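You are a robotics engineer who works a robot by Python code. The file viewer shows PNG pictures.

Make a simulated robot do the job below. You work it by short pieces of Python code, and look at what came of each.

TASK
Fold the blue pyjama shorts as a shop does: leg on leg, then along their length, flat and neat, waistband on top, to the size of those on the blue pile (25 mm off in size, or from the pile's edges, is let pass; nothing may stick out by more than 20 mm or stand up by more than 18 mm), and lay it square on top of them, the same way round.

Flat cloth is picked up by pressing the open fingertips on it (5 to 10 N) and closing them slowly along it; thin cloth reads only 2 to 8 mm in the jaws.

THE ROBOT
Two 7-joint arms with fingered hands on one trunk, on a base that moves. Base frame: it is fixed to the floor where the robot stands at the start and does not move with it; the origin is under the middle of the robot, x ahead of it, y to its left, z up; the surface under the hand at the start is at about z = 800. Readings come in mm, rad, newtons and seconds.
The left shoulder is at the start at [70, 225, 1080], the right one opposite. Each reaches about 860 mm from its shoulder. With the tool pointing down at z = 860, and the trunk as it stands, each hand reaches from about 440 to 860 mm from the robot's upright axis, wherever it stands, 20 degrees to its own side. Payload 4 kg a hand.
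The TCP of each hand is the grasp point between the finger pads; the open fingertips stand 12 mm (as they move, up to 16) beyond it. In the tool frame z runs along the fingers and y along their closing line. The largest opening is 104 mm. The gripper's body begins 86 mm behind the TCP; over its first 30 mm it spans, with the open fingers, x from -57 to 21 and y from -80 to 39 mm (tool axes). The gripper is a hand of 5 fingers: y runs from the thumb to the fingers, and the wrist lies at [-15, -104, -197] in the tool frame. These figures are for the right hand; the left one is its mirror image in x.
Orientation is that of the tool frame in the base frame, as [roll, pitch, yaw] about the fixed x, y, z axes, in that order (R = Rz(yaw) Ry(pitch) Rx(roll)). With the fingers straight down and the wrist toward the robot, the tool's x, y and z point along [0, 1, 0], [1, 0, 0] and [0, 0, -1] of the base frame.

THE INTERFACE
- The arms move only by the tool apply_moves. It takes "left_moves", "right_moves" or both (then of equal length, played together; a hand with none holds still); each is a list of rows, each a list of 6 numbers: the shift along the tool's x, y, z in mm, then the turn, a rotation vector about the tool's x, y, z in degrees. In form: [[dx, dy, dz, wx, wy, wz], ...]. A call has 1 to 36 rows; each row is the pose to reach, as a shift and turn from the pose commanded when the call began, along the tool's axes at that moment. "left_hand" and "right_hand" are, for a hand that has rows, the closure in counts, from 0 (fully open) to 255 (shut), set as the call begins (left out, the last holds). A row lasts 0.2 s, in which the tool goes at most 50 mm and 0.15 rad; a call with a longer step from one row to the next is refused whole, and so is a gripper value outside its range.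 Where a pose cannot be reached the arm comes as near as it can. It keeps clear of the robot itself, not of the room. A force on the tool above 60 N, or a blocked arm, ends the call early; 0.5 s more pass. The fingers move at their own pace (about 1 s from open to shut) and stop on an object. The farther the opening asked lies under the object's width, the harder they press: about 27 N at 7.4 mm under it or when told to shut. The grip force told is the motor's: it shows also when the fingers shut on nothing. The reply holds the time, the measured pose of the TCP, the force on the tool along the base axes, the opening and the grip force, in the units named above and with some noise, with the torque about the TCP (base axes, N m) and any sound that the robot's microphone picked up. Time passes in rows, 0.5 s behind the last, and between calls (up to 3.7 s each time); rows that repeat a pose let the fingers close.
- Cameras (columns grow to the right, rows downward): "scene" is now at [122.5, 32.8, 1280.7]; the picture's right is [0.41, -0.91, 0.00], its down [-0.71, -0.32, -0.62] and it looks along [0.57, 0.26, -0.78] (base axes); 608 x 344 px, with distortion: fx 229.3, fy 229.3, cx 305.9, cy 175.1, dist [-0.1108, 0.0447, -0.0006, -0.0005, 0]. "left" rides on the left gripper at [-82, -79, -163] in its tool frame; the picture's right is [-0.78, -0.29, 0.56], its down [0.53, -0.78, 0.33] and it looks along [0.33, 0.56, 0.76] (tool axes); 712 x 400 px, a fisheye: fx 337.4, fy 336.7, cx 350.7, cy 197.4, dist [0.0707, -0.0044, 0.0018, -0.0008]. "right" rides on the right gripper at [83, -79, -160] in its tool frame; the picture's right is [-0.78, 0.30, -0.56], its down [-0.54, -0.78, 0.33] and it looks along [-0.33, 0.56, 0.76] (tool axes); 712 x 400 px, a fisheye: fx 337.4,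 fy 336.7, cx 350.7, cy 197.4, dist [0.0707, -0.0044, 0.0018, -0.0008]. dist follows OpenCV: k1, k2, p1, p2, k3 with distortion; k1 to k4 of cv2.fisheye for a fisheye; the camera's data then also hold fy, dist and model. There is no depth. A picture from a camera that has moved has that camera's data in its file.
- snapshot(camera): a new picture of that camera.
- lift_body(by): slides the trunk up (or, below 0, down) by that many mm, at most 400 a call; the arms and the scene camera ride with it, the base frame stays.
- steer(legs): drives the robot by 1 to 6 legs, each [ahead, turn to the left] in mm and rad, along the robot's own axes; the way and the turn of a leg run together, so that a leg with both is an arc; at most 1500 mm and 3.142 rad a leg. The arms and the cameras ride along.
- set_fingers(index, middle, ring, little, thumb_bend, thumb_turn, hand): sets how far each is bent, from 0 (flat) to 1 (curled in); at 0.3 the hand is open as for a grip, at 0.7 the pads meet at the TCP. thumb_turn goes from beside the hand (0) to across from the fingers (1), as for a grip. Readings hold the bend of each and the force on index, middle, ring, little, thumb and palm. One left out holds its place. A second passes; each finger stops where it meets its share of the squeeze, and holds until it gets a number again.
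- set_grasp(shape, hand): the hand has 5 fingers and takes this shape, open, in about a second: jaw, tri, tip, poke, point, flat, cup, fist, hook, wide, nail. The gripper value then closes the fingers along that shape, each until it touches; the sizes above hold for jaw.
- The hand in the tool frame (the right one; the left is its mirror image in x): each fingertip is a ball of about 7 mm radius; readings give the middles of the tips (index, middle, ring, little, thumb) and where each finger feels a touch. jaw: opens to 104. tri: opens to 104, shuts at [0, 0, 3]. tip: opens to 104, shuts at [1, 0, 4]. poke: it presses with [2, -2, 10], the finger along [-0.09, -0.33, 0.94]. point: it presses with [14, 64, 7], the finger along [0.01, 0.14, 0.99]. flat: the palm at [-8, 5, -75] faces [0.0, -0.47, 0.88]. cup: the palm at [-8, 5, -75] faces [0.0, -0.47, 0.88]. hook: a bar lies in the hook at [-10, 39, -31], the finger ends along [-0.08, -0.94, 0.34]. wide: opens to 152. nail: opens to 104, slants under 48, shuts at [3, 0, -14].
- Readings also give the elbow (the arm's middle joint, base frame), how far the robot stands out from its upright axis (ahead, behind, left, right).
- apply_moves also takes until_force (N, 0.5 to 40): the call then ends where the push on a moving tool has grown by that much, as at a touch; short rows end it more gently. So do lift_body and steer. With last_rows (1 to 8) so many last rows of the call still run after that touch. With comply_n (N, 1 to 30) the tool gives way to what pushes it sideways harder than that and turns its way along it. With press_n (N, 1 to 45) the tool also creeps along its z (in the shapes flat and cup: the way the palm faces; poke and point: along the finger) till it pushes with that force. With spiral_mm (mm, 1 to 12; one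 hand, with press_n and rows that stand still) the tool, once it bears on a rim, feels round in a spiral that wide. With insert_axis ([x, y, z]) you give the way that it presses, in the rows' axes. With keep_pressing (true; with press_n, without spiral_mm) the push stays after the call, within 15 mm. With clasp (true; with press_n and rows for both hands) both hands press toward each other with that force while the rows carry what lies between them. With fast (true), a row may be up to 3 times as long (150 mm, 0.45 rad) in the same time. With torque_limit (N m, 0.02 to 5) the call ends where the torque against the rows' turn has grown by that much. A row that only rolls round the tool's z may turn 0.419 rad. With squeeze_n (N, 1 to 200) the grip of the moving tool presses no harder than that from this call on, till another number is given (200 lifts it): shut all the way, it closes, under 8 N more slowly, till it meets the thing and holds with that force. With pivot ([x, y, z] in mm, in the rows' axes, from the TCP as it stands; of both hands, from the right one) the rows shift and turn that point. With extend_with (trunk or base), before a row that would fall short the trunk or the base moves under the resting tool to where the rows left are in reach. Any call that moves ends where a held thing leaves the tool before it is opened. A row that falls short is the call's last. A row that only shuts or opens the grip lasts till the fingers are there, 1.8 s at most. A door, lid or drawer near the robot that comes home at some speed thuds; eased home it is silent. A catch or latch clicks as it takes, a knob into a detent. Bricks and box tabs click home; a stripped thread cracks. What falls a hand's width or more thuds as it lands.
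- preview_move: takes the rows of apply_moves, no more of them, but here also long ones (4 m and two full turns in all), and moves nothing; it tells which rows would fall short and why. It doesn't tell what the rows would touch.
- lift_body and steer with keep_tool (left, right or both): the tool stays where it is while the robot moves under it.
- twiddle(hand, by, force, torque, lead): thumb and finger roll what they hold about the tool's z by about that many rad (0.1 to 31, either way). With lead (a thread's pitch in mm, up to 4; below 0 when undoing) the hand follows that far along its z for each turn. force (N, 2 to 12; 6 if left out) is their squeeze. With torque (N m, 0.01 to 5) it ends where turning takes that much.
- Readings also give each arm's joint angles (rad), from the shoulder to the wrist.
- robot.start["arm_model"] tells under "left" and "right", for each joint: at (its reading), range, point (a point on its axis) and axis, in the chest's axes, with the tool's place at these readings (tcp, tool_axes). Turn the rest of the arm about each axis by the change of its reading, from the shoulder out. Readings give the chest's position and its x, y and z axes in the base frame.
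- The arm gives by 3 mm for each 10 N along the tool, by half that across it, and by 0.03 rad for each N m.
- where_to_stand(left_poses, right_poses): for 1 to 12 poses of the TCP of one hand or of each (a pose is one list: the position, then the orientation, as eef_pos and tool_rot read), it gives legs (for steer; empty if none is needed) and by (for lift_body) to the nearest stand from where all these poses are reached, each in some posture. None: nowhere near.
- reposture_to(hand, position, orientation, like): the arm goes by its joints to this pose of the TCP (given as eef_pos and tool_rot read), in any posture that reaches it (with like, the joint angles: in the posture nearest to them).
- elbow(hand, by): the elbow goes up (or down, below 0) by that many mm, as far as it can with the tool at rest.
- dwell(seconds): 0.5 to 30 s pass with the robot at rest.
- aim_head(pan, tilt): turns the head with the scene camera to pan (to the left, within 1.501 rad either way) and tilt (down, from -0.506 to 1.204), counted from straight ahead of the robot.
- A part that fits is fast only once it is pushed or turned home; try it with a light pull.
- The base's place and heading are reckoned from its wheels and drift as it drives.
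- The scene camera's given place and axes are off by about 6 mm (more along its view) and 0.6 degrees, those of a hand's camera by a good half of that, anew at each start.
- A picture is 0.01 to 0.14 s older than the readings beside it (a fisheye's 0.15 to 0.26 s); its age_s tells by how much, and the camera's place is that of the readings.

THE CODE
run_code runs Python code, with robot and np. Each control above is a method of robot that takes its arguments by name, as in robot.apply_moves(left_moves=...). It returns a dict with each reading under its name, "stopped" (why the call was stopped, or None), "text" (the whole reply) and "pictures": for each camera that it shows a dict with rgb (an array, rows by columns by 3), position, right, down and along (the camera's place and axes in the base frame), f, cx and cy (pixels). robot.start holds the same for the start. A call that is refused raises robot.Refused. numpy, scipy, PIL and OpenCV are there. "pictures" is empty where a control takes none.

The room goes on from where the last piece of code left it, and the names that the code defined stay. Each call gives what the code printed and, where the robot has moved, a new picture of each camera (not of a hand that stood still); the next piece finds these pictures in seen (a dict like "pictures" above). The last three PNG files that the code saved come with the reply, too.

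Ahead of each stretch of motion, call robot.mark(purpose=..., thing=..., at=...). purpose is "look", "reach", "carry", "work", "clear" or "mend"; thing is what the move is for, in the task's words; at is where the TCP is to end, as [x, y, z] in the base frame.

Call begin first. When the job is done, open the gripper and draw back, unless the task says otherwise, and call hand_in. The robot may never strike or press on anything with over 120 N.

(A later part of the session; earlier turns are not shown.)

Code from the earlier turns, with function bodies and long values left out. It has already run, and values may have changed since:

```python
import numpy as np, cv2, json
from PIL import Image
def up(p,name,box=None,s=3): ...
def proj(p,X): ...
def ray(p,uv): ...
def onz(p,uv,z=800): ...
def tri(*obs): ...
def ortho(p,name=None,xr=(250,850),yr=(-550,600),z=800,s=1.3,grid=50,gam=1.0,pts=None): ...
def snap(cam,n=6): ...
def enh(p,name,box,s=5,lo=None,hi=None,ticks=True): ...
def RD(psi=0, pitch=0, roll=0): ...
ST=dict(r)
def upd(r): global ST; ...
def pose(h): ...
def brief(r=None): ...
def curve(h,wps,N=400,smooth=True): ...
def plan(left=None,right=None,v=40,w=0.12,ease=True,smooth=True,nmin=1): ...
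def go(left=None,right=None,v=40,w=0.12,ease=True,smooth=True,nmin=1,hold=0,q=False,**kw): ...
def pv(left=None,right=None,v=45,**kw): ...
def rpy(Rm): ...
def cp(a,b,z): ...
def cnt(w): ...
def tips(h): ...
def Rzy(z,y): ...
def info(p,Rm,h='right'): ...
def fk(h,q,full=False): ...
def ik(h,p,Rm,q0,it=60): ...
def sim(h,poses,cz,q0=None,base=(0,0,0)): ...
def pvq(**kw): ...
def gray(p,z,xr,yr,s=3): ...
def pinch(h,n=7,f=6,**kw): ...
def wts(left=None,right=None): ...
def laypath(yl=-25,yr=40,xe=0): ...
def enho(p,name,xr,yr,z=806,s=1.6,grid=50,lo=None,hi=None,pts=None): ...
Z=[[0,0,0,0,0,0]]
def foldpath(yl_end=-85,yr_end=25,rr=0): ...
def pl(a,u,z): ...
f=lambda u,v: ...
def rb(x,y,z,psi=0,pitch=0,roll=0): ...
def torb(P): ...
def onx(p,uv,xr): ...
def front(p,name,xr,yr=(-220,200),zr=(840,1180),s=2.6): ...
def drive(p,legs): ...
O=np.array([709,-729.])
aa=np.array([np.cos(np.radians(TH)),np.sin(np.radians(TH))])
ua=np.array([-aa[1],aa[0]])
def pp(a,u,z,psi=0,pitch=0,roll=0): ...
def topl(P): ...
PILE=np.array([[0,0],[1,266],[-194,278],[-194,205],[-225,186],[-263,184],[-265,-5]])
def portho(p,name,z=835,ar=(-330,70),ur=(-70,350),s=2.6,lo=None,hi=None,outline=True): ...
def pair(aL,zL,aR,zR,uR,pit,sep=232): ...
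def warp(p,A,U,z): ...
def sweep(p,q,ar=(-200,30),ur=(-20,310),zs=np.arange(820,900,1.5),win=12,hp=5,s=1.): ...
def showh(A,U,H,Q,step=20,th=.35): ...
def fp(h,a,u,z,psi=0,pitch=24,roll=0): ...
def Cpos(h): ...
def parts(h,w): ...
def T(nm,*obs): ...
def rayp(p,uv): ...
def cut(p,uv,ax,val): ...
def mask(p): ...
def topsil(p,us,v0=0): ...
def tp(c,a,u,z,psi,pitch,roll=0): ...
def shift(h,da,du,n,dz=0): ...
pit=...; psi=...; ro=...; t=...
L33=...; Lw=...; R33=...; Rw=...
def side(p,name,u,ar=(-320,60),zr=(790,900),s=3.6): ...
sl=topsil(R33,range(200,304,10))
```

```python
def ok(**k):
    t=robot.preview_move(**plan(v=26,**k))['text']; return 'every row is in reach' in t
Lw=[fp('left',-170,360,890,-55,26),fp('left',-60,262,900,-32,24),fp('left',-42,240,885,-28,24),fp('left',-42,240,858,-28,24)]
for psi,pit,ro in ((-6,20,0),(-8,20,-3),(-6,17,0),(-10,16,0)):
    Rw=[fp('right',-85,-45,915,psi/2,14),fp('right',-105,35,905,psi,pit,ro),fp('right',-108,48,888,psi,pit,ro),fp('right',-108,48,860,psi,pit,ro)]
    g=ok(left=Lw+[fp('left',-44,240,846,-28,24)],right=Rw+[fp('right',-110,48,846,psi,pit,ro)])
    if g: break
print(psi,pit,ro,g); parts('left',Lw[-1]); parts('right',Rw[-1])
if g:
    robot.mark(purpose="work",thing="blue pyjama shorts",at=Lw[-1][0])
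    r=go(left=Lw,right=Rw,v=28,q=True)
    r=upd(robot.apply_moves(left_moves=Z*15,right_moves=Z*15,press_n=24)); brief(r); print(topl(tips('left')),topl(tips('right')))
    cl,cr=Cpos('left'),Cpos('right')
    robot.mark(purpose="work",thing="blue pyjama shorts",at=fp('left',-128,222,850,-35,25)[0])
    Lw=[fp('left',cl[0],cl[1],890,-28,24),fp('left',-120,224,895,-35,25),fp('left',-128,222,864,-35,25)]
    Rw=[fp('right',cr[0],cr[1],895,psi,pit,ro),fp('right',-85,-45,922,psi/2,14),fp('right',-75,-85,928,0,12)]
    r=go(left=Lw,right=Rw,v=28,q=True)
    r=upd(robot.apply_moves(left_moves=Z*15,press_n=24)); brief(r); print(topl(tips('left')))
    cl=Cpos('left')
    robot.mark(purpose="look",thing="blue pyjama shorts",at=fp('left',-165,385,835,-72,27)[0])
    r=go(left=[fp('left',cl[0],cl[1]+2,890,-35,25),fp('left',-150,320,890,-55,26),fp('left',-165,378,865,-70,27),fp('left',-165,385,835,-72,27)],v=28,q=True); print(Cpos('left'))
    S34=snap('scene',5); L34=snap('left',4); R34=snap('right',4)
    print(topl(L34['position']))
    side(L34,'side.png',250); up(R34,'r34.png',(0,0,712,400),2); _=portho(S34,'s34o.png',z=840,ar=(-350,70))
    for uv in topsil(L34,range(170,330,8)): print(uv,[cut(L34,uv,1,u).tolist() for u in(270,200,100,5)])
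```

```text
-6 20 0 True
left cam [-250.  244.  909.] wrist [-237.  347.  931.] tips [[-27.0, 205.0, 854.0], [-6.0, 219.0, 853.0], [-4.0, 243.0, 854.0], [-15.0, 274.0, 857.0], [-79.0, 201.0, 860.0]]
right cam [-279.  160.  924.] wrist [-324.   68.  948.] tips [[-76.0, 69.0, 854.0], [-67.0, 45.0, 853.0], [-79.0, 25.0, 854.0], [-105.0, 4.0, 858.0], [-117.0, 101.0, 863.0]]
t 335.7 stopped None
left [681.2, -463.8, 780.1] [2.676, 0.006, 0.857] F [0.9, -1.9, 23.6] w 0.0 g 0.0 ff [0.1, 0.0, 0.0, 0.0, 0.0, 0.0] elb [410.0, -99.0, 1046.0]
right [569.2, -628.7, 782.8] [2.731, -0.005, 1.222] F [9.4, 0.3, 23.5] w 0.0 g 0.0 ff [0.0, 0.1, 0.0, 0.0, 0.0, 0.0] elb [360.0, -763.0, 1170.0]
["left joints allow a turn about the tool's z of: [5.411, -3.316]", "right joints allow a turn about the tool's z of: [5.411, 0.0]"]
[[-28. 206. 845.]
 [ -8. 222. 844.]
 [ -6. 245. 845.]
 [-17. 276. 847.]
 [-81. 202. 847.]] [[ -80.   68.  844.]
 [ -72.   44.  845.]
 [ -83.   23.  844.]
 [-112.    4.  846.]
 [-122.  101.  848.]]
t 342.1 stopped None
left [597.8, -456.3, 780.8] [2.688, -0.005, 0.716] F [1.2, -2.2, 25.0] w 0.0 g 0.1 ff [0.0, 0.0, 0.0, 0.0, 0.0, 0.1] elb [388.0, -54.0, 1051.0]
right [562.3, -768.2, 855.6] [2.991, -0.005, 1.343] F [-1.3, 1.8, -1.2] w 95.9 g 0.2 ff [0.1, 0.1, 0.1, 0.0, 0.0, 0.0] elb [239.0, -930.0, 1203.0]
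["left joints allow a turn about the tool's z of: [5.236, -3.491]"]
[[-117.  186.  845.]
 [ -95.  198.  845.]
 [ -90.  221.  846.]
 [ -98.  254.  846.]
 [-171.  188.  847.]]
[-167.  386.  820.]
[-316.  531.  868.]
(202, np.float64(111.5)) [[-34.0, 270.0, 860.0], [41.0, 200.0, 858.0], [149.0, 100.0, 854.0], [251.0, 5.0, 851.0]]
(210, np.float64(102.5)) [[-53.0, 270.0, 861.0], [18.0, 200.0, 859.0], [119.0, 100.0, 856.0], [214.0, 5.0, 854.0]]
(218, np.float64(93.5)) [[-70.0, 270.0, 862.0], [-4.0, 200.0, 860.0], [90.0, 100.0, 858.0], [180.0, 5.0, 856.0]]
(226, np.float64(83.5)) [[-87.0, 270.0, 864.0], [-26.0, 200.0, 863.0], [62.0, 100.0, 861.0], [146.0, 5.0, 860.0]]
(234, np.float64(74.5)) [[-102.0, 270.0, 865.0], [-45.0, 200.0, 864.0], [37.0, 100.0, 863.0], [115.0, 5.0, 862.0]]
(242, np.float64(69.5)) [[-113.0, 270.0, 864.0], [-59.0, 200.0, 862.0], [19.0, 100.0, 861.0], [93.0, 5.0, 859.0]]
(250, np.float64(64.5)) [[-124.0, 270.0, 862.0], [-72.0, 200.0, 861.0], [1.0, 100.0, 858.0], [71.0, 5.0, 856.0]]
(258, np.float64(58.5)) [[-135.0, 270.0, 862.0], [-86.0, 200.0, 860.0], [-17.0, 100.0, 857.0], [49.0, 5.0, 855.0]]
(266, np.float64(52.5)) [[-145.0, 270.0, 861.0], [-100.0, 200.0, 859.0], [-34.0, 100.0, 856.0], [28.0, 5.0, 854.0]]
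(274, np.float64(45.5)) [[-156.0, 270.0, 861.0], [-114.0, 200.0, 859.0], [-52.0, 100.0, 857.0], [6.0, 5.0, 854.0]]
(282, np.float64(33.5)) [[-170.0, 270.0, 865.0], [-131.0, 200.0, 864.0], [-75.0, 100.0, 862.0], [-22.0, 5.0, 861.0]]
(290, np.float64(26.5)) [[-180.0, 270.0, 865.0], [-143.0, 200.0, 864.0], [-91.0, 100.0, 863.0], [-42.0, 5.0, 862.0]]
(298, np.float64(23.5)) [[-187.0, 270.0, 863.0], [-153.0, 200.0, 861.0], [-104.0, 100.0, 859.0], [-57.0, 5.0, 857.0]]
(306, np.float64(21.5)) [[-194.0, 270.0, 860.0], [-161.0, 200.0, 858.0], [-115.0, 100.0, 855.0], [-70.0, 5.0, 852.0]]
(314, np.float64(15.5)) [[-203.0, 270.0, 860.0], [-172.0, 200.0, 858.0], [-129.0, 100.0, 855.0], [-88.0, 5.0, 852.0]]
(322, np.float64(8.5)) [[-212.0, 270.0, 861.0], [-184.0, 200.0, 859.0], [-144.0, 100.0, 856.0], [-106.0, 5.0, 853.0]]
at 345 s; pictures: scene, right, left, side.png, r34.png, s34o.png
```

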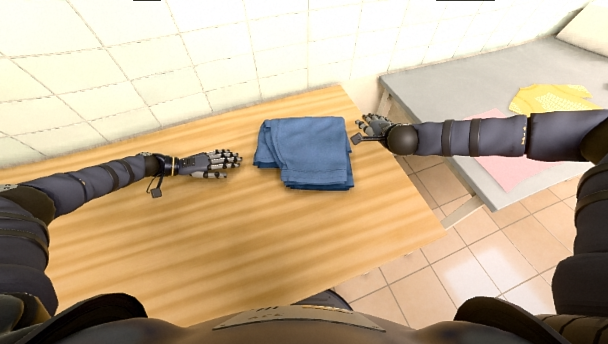

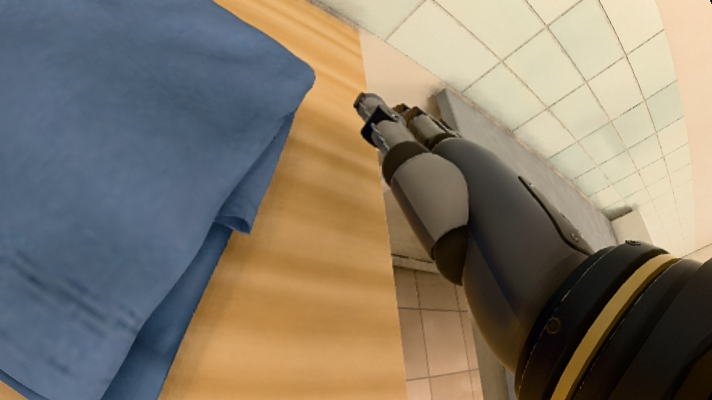

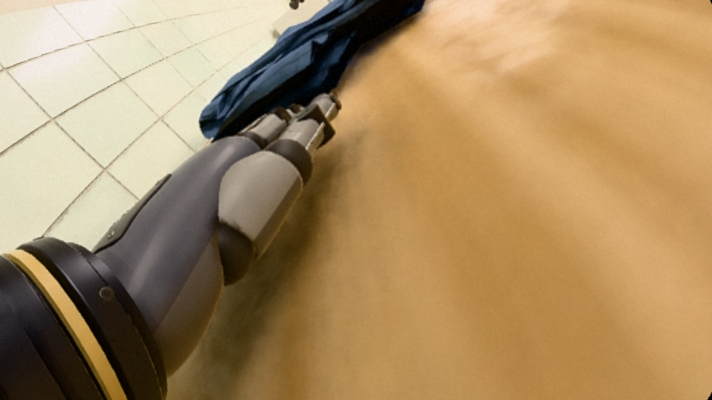

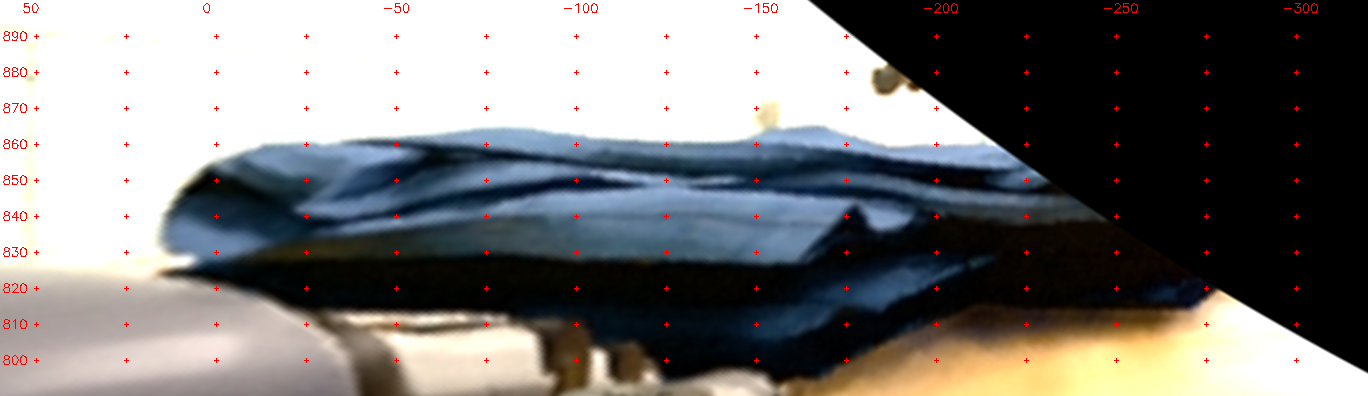

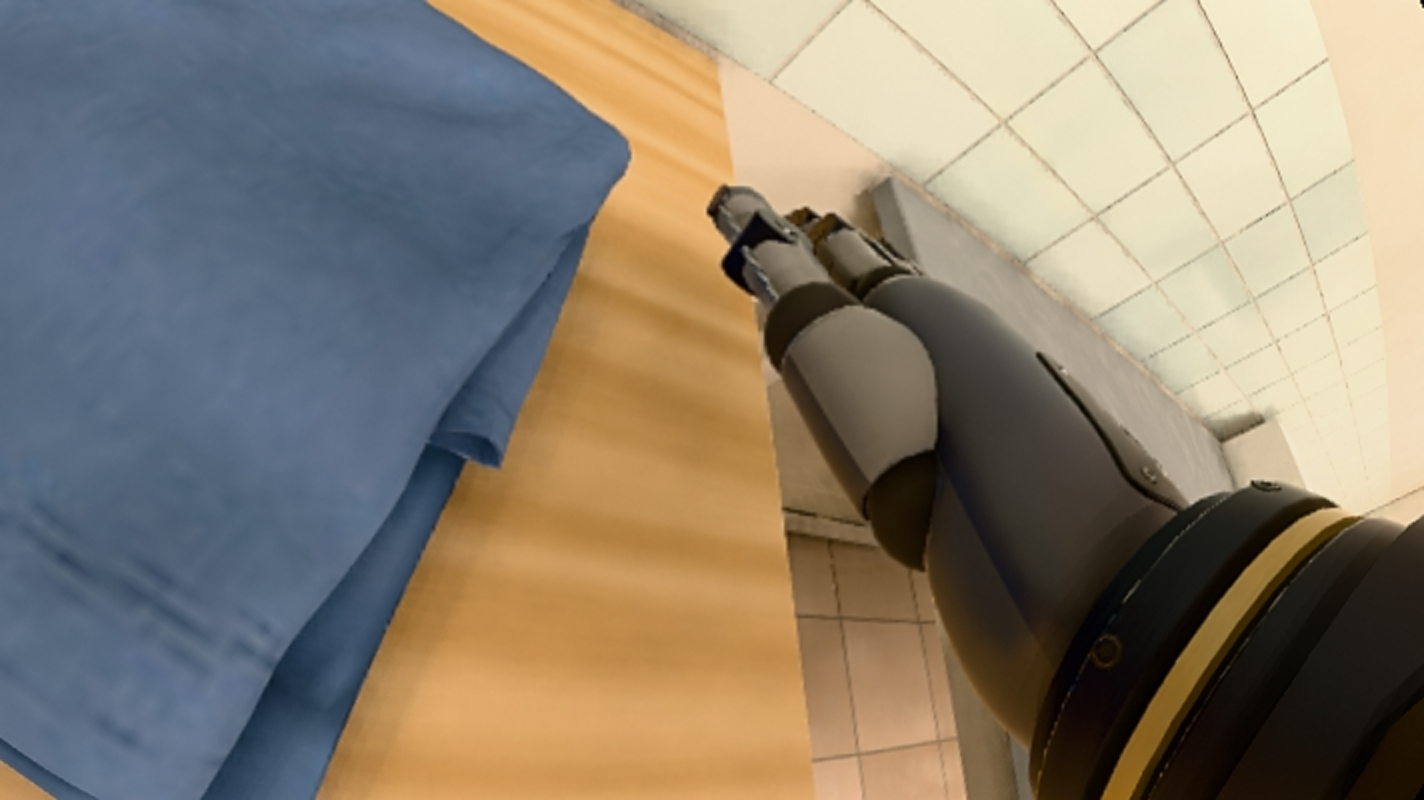

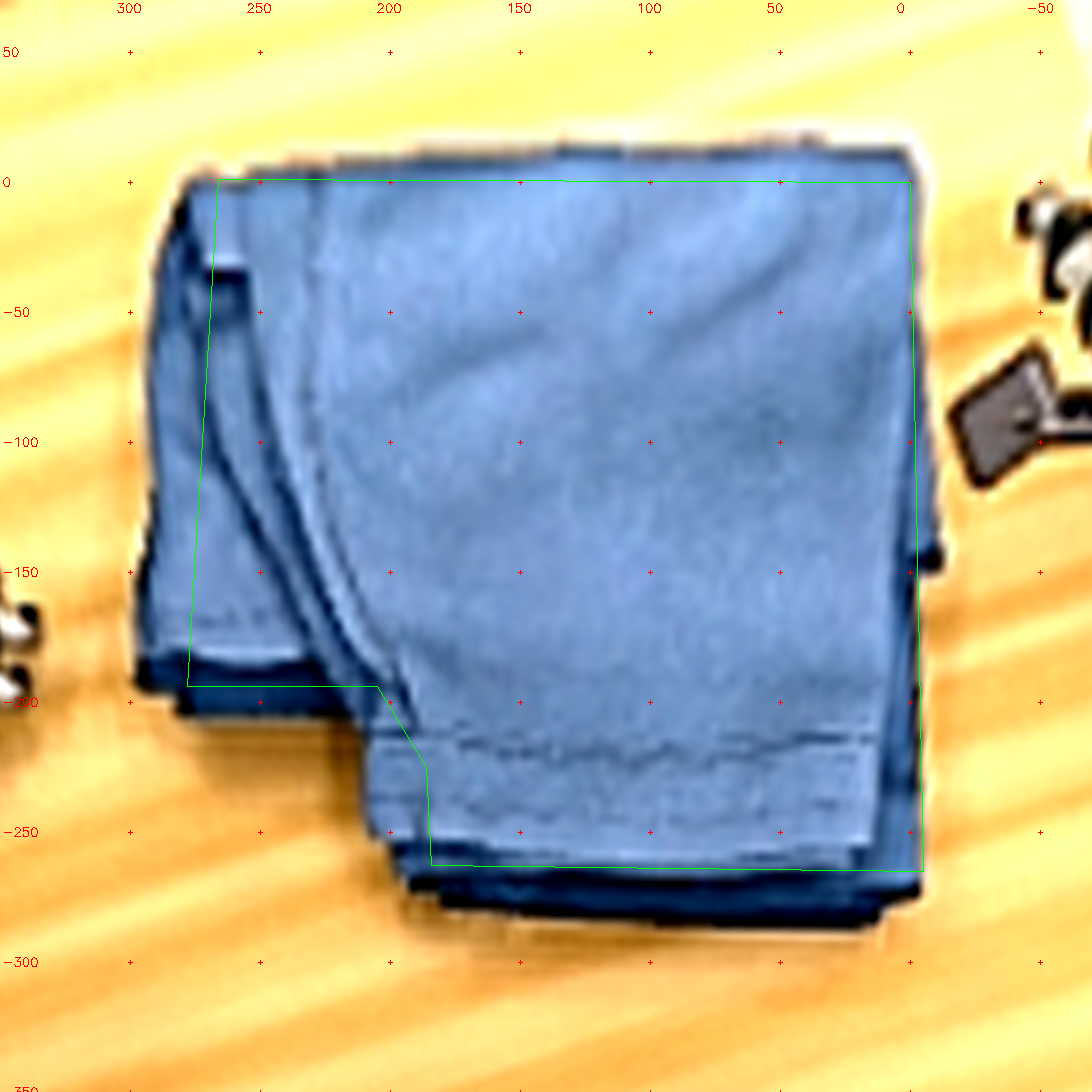

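```python
import inspect
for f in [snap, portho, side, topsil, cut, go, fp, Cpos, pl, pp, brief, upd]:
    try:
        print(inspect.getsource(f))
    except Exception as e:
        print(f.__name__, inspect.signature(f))
p=snap('scene','chk_scene')
print(Cpos('left'),Cpos('right'))
```

```text
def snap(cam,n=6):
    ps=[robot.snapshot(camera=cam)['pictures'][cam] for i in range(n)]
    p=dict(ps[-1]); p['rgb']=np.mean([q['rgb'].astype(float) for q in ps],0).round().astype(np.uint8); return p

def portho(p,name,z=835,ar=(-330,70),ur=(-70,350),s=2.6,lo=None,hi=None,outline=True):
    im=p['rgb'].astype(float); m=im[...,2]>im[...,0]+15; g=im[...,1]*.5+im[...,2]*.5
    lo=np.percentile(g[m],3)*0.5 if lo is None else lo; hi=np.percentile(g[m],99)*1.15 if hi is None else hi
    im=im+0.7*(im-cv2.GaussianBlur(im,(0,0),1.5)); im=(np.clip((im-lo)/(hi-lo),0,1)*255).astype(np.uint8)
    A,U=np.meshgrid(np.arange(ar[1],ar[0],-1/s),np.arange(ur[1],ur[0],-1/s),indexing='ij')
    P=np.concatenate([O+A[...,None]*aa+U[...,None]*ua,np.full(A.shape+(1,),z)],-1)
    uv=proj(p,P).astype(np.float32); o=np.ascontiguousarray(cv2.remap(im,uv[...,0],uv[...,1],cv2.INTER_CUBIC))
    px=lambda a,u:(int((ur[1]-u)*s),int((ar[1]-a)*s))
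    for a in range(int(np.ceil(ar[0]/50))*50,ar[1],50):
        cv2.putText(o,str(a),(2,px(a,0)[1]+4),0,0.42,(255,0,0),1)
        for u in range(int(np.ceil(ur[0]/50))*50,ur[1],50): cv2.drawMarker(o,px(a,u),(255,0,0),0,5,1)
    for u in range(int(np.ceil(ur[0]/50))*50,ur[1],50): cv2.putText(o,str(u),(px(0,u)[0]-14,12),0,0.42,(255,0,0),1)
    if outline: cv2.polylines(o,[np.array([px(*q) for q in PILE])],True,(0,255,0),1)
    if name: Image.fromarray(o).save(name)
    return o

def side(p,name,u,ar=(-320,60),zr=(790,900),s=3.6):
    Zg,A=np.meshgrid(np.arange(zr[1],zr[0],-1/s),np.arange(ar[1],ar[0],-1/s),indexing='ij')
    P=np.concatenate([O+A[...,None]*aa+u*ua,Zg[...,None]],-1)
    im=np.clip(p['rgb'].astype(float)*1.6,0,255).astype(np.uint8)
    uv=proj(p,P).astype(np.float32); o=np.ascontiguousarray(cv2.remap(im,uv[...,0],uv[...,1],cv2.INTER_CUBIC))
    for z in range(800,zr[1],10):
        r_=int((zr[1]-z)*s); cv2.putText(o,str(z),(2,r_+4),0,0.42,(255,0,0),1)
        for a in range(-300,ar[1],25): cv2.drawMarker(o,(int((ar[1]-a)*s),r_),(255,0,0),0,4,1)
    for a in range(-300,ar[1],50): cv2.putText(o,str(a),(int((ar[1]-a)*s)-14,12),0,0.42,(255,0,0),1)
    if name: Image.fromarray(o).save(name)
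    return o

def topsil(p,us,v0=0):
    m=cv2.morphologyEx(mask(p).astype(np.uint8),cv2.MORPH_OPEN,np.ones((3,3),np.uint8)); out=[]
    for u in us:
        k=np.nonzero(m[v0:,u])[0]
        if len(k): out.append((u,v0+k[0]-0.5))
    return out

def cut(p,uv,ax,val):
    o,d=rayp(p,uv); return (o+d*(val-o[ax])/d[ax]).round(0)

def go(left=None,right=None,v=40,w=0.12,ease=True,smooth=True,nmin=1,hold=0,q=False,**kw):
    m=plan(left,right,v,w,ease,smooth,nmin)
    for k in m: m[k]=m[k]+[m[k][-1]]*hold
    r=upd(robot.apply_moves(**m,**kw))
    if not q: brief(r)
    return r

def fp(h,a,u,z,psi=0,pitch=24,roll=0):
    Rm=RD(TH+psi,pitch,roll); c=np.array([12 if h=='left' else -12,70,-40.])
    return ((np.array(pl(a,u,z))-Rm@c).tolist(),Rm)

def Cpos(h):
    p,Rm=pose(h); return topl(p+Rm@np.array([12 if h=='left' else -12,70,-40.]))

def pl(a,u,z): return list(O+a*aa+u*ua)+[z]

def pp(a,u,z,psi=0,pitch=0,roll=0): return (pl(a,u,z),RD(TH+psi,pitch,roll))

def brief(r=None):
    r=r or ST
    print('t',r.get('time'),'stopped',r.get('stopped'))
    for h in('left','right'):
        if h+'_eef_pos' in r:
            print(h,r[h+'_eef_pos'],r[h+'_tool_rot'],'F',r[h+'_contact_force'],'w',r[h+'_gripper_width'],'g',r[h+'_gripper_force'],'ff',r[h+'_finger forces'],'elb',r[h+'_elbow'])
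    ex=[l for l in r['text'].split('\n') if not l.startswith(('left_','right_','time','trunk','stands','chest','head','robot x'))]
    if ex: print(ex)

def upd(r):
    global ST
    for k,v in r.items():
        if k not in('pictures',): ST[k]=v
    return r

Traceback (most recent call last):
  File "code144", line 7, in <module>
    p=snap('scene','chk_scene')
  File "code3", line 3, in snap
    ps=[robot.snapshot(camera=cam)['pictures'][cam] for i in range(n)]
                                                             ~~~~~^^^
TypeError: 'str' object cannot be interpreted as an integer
at 345 s; pictures: none, as the robot has not moved
```

```python
p=snap('scene')
print(Cpos('left'),Cpos('right'))
Image.fromarray(p['rgb']).resize((1216,688),Image.LANCZOS).save('chk_scene.png')
_=portho(p,'chk_top.png',z=855)
pL=snap('left'); pR=snap('right')
Image.fromarray(np.vstack([pL['rgb'],pR['rgb']])).resize((1068,1200),Image.LANCZOS).save('chk_hands.png')
print(PILE)
```

```text
[-167.  386.  820.] [-68. -84. 904.]
[[   0    0]
 [   1  266]
 [-194  278]
 [-194  205]
 [-225  186]
 [-263  184]
 [-265   -5]]
at 345 s; pictures: chk_scene.png, chk_top.png, chk_hands.png
```

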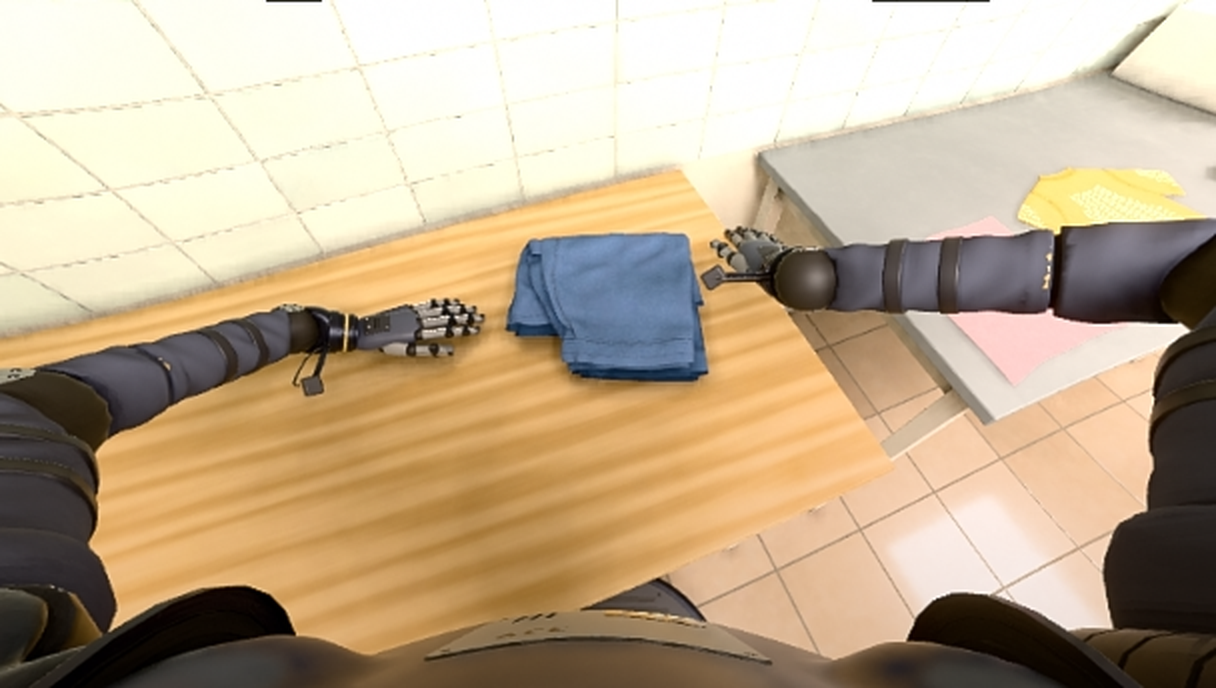

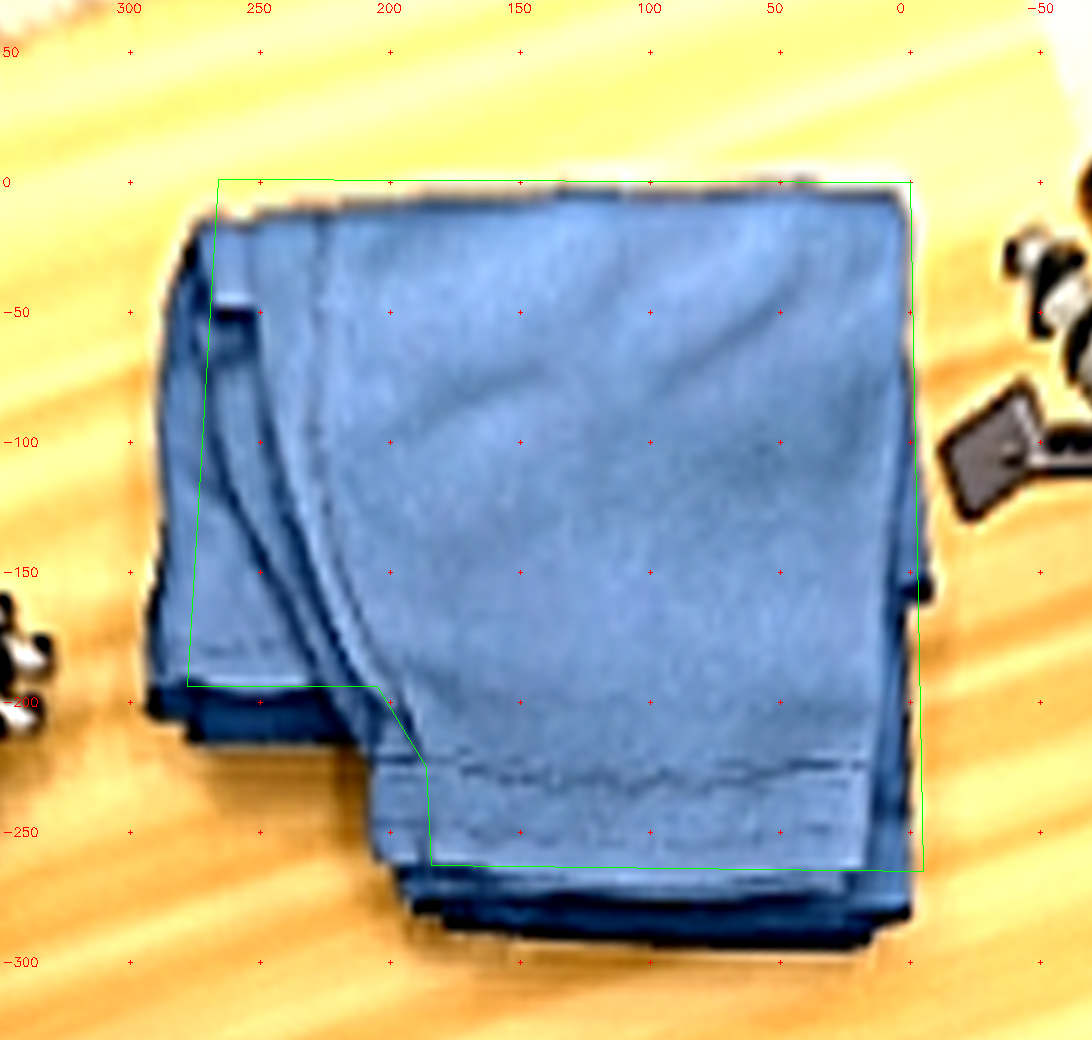

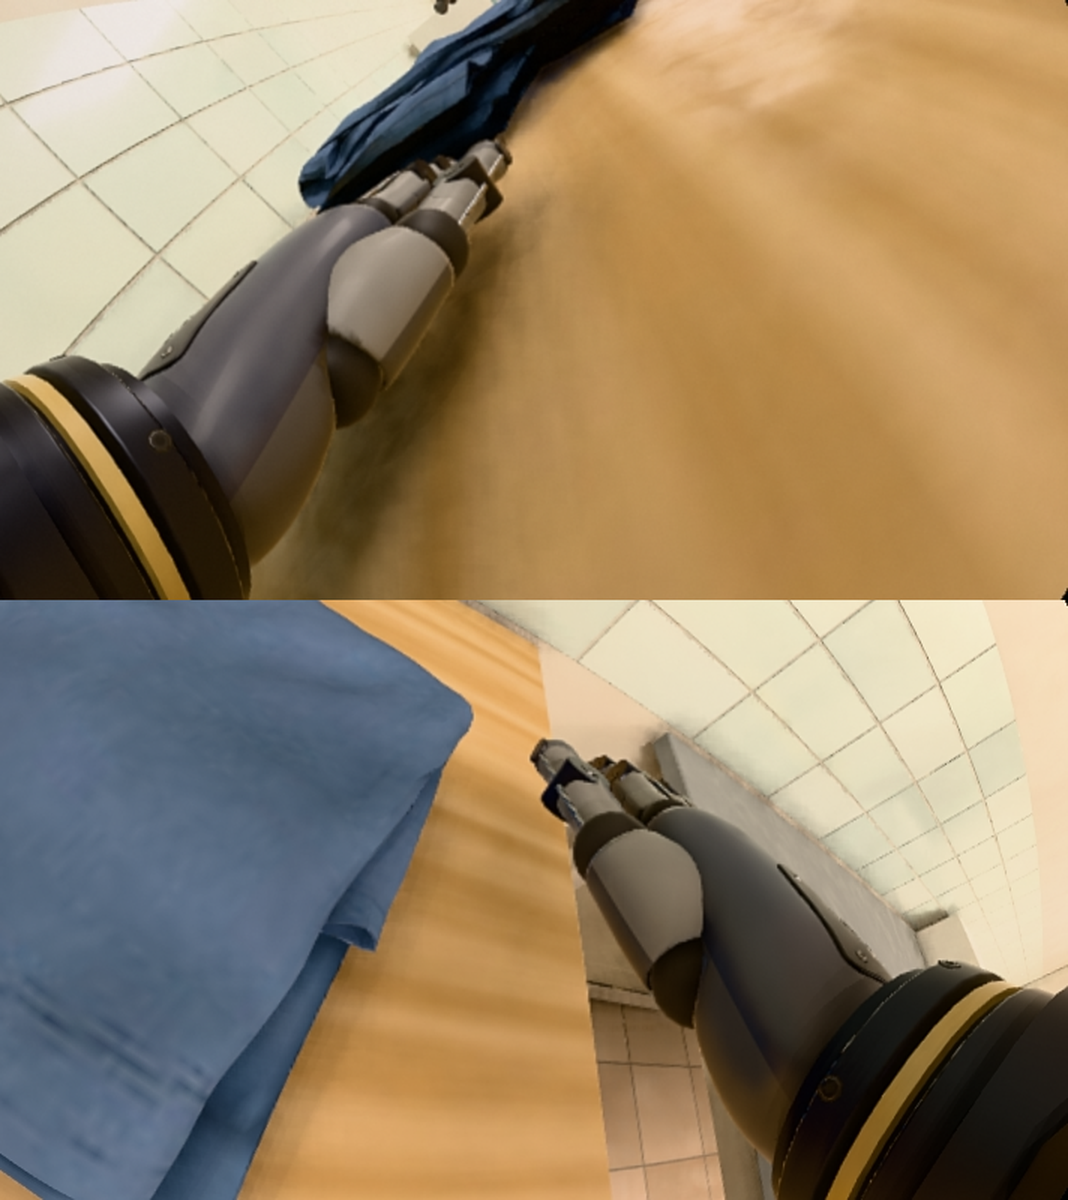

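```python
print(pL['position'], topl(np.array(pL['position'])))
o1=side(pL,None,215); o2=side(pL,None,130); o3=side(pL,None,20)
Image.fromarray(np.vstack([o1,o2,o3])).save('chk_side.png')
im=np.clip(pL['rgb'].astype(float)*1.8,0,255).astype(np.uint8)
Image.fromarray(im[0:150,180:450]).resize((1350,750),Image.LANCZOS).save('chk_side_raw.png')
```

```text
[ 525.6 -138.5  868.3] [-316.  531.  868.]
at 345 s; pictures: chk_side.png, chk_side_raw.png
```

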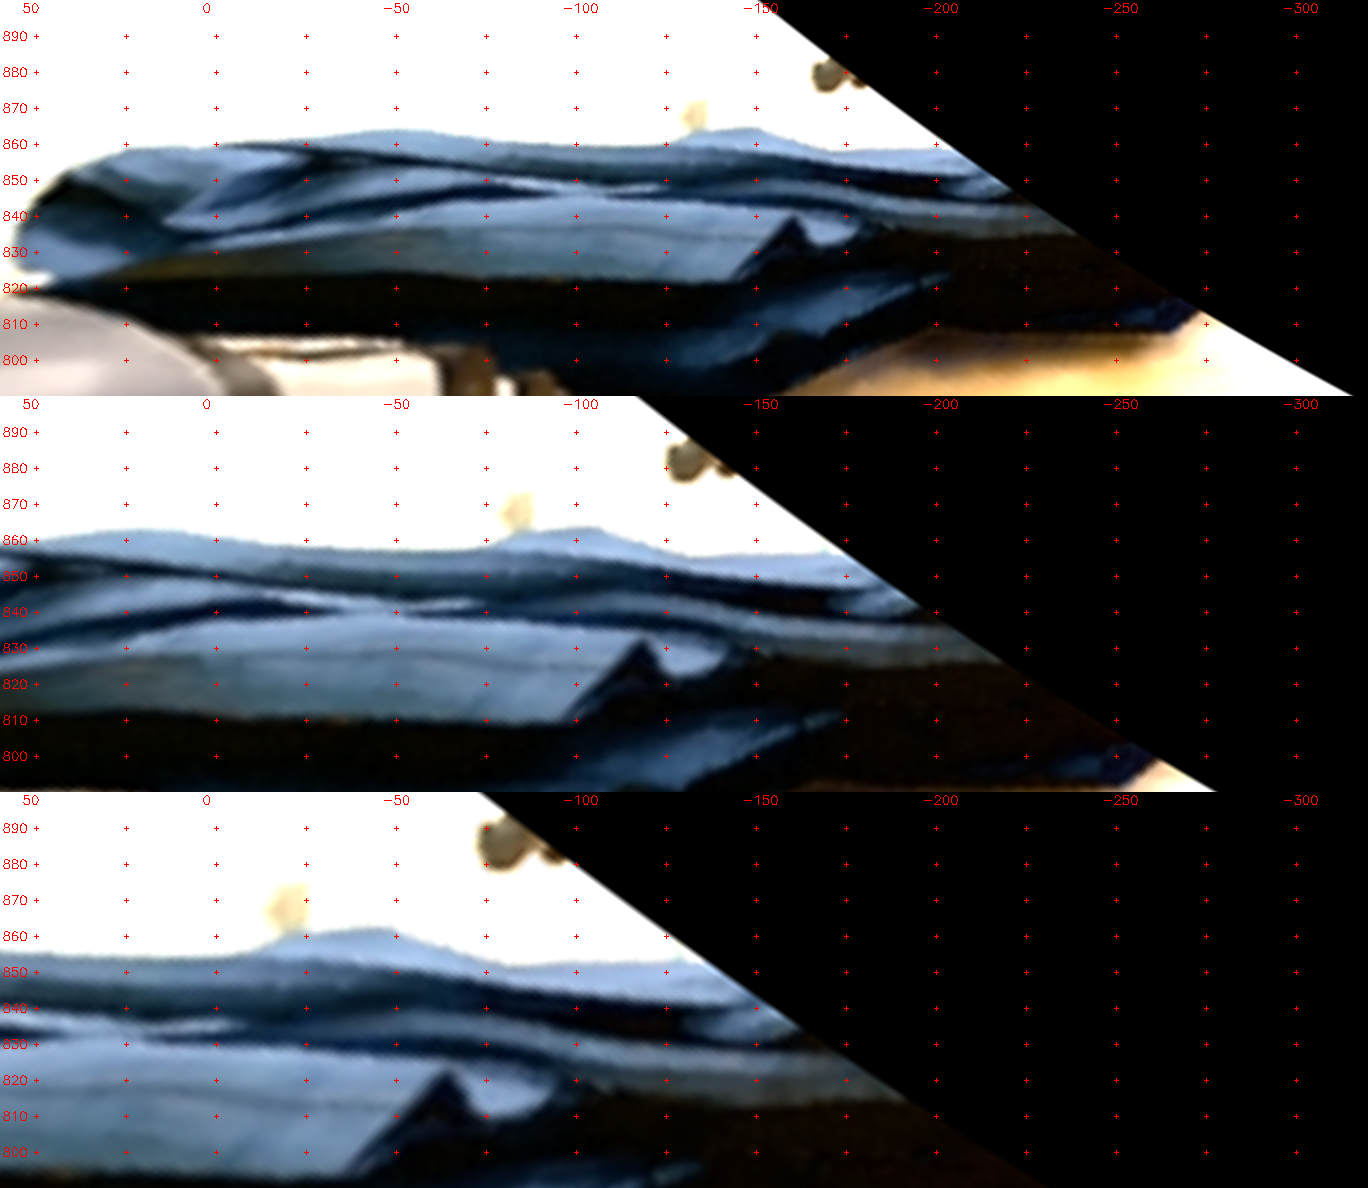

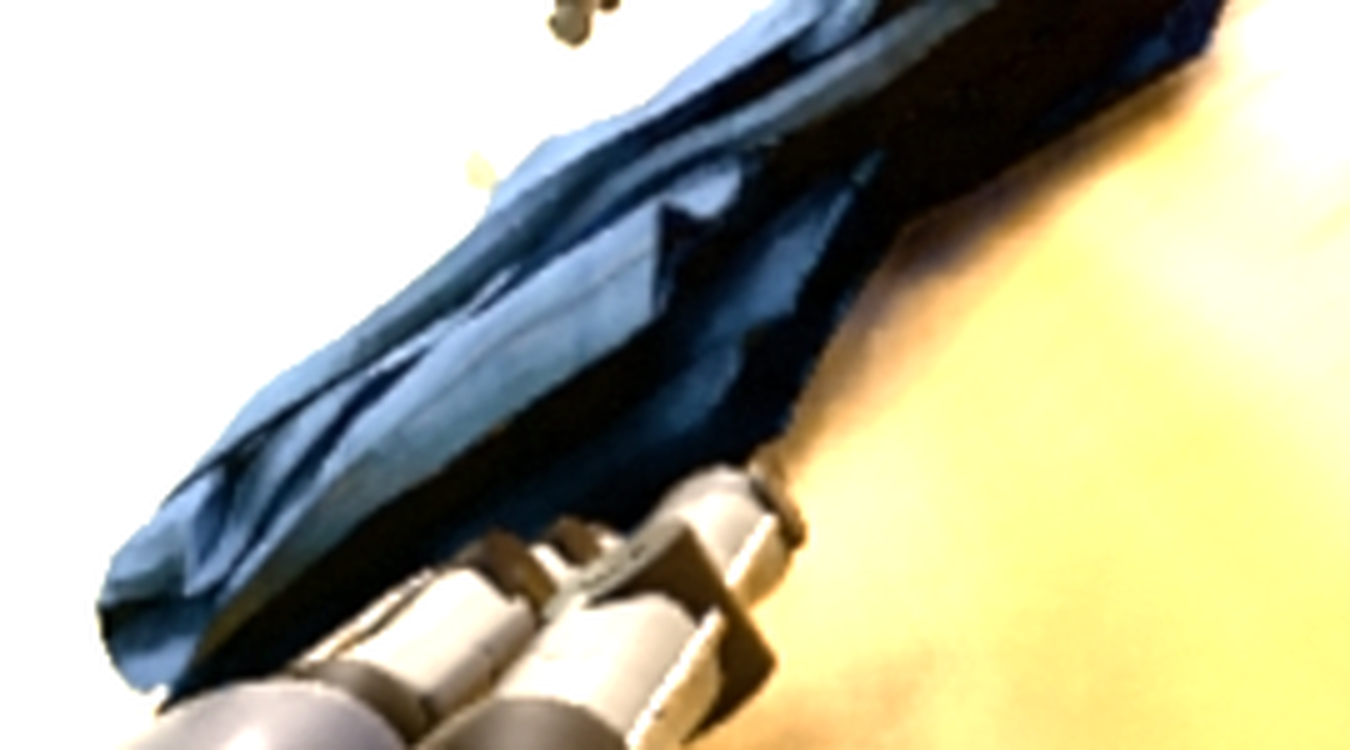

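```python
_=portho(pR,'chk_R.png',z=857,ar=(-280,40),ur=(-50,260),s=3.2)
im=pR['rgb'].astype(float); g=im[...,2]
m=im[...,2]>im[...,0]+15
lo,hi=np.percentile(g[m],8),np.percentile(g[m],99.5)
g=cv2.GaussianBlur(g,(0,0),1.2)
o=(np.clip((g-lo)/(hi-lo),0,1)*255).astype(np.uint8)
Image.fromarray(o[:,:400]).resize((1100,1100),Image.LANCZOS).save('chk_R2.png')
print(topl(np.array(pR['position'])))
print(Z)
```

```text
[-234.   11. 1001.]
[[0, 0, 0, 0, 0, 0]]
at 345 s; pictures: chk_R.png, chk_R2.png
```

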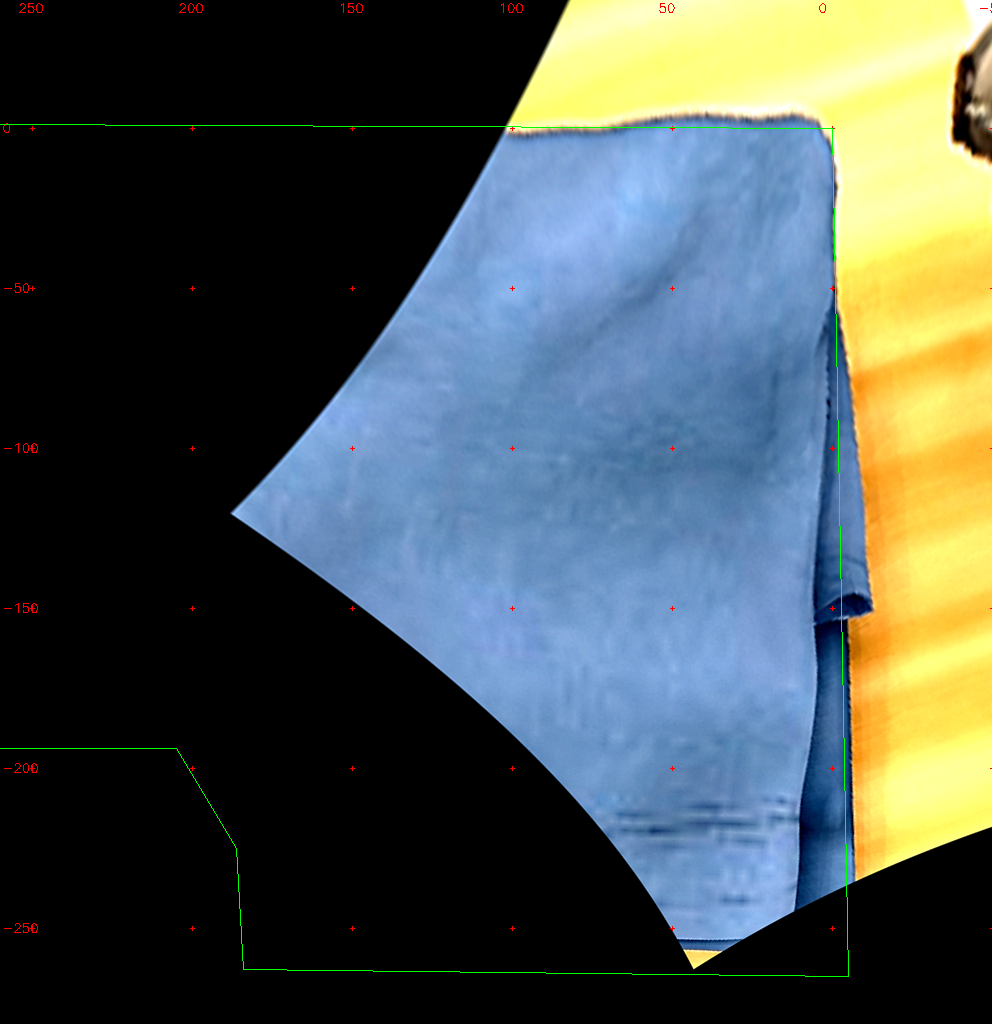

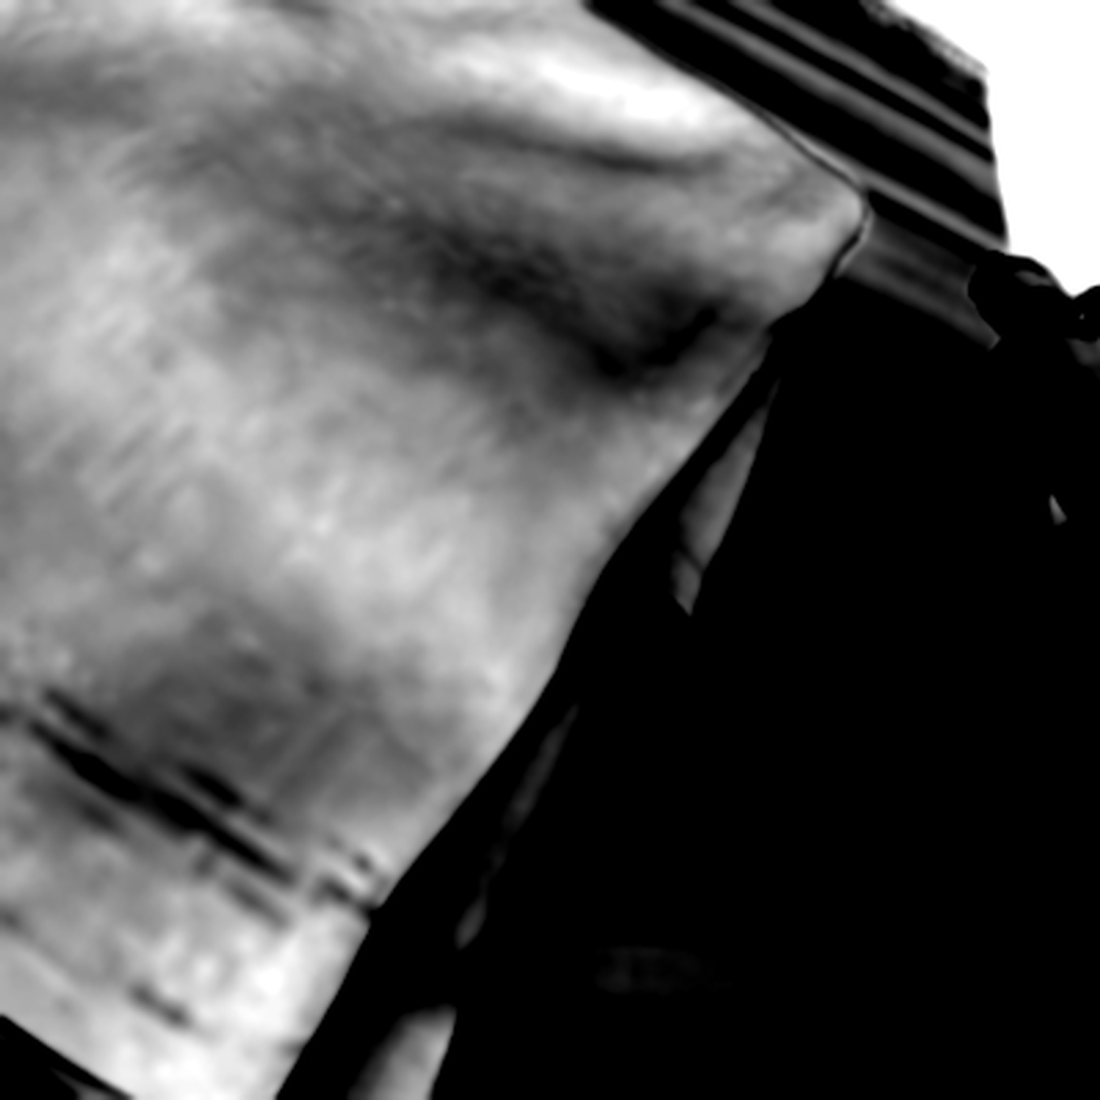

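```python
p0,R0=pose('right')
print([k for k in ST if k.startswith('right')])
tp=tips('right'); print(tp)
for psi in (-6,0,6,12):
  for pitch in (18,20,22,24):
    print(psi,pitch, ok(right=[fp('right',-72,20,900,psi,pitch),fp('right',-72,48,880,psi,pitch),fp('right',-72,50,845,psi,pitch)]))
```

```text
['right_eef_pos', 'right_tool_rot', 'right_contact_force', 'right_ft_torque', 'right_gripper_width', 'right_gripper_force', 'right_shape', 'right_bend', 'right_finger forces', 'right_fingertips', 'right_joint angles', 'right_elbow', 'right_mean force', "right joints allow a turn about the tool's z of", 'right hand out of reach, approached as far as the arm can', 'right_still pressing with']
[[ 655.7 -778.9  893.2]
 [ 661.6 -801.4  890.3]
 [ 647.2 -821.6  892.2]
 [ 619.1 -837.2  901.8]
 [ 621.6 -739.5  909. ]]
-6 18 True
-6 20 True
-6 22 True
-6 24 True
0 18 True
0 20 False
0 22 False
0 24 False
6 18 False
6 20 False
6 22 False
6 24 False
12 18 False
12 20 False
12 22 False
12 24 False
at 345 s; pictures: scene
```

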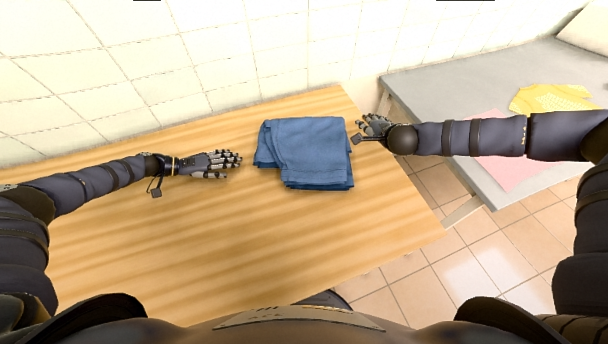

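```python
loc=np.array(ST['right_fingertips'])
for pitch in (18,20,22,24):
    P,Rm=fp('right',-72,48,860,-6,pitch)
    print(pitch,[topl(np.array(P)+Rm@t).tolist() for t in loc],'palm',topl(np.array(P)+Rm@np.array([-8,5,-75.])),'cam',topl(np.array(P)+Rm@np.array([83,-79,-160.])))
print(ST['right_still pressing with'] if 'right_still pressing with' in ST else None, ST['right_contact_force'], ST['left_contact_force'])
```

```text
18 [[-40.0, 67.0, 854.0], [-31.0, 46.0, 853.0], [-43.0, 24.0, 853.0], [-71.0, 5.0, 859.0], [-81.0, 102.0, 862.0]] palm [-144.   60.  873.] cam [-240.  161.  928.]
20 [[-40.0, 67.0, 855.0], [-31.0, 46.0, 854.0], [-43.0, 24.0, 854.0], [-71.0, 5.0, 859.0], [-81.0, 102.0, 862.0]] palm [-144.   60.  871.] cam [-242.  161.  922.]
22 [[-40.0, 67.0, 856.0], [-31.0, 45.0, 856.0], [-43.0, 24.0, 855.0], [-70.0, 5.0, 859.0], [-81.0, 102.0, 861.0]] palm [-145.   60.  868.] cam [-244.  162.  915.]
24 [[-40.0, 67.0, 857.0], [-31.0, 45.0, 857.0], [-43.0, 24.0, 856.0], [-70.0, 5.0, 859.0], [-81.0, 102.0, 861.0]] palm [-145.   60.  866.] cam [-246.  162.  909.]
6 [0.9, 2.4, -1.2] [-2.0, -1.5, 0.1]
at 345 s; pictures: none, as the robot has not moved
```

```python
tgt=fp('right',-76,52,862,-6,22)
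robot.mark(purpose='work',thing='blue pyjama shorts',at=[round(x) for x in tgt[0]])
w=[fp('right',-74,10,898,-4,18),fp('right',-76,50,882,-6,22),tgt]
print(ok(right=w))
r=go(right=w,v=30,q=True); print(r['stopped'],Cpos('right'),r['right_contact_force'])
r=upd(robot.apply_moves(right_moves=Z*15,press_n=24)); print(r['stopped'],Cpos('right'),r['right_contact_force'],r['right_finger forces'])
c=Cpos('right')
up_=fp('right',c[0]-4,c[1],900,-6,20); out=fp('right',-130,-90,960,-6,10)
robot.mark(purpose='clear',thing='blue pyjama shorts',at=[round(x) for x in out[0]])
r=go(right=[up_,out],v=35,q=True); print(r['stopped'],Cpos('right'))
pL=snap('left'); p=snap('scene')
o1=side(pL,None,215); o3=side(pL,None,50)
Image.fromarray(np.vstack([o1,o3])).save('chk_side.png')
_=portho(p,'chk_top.png',z=855)
```

```text
True
None [-77.  52. 862.] [-0.2, 2.2, 0.2]
None [-79.  52. 848.] [5.1, 1.7, 24.1] [0.0, 0.1, 0.0, 0.1, 0.0, 0.1]
None [-124.  -90.  944.]
at 352 s; pictures: scene, right, chk_side.png, chk_top.png
```

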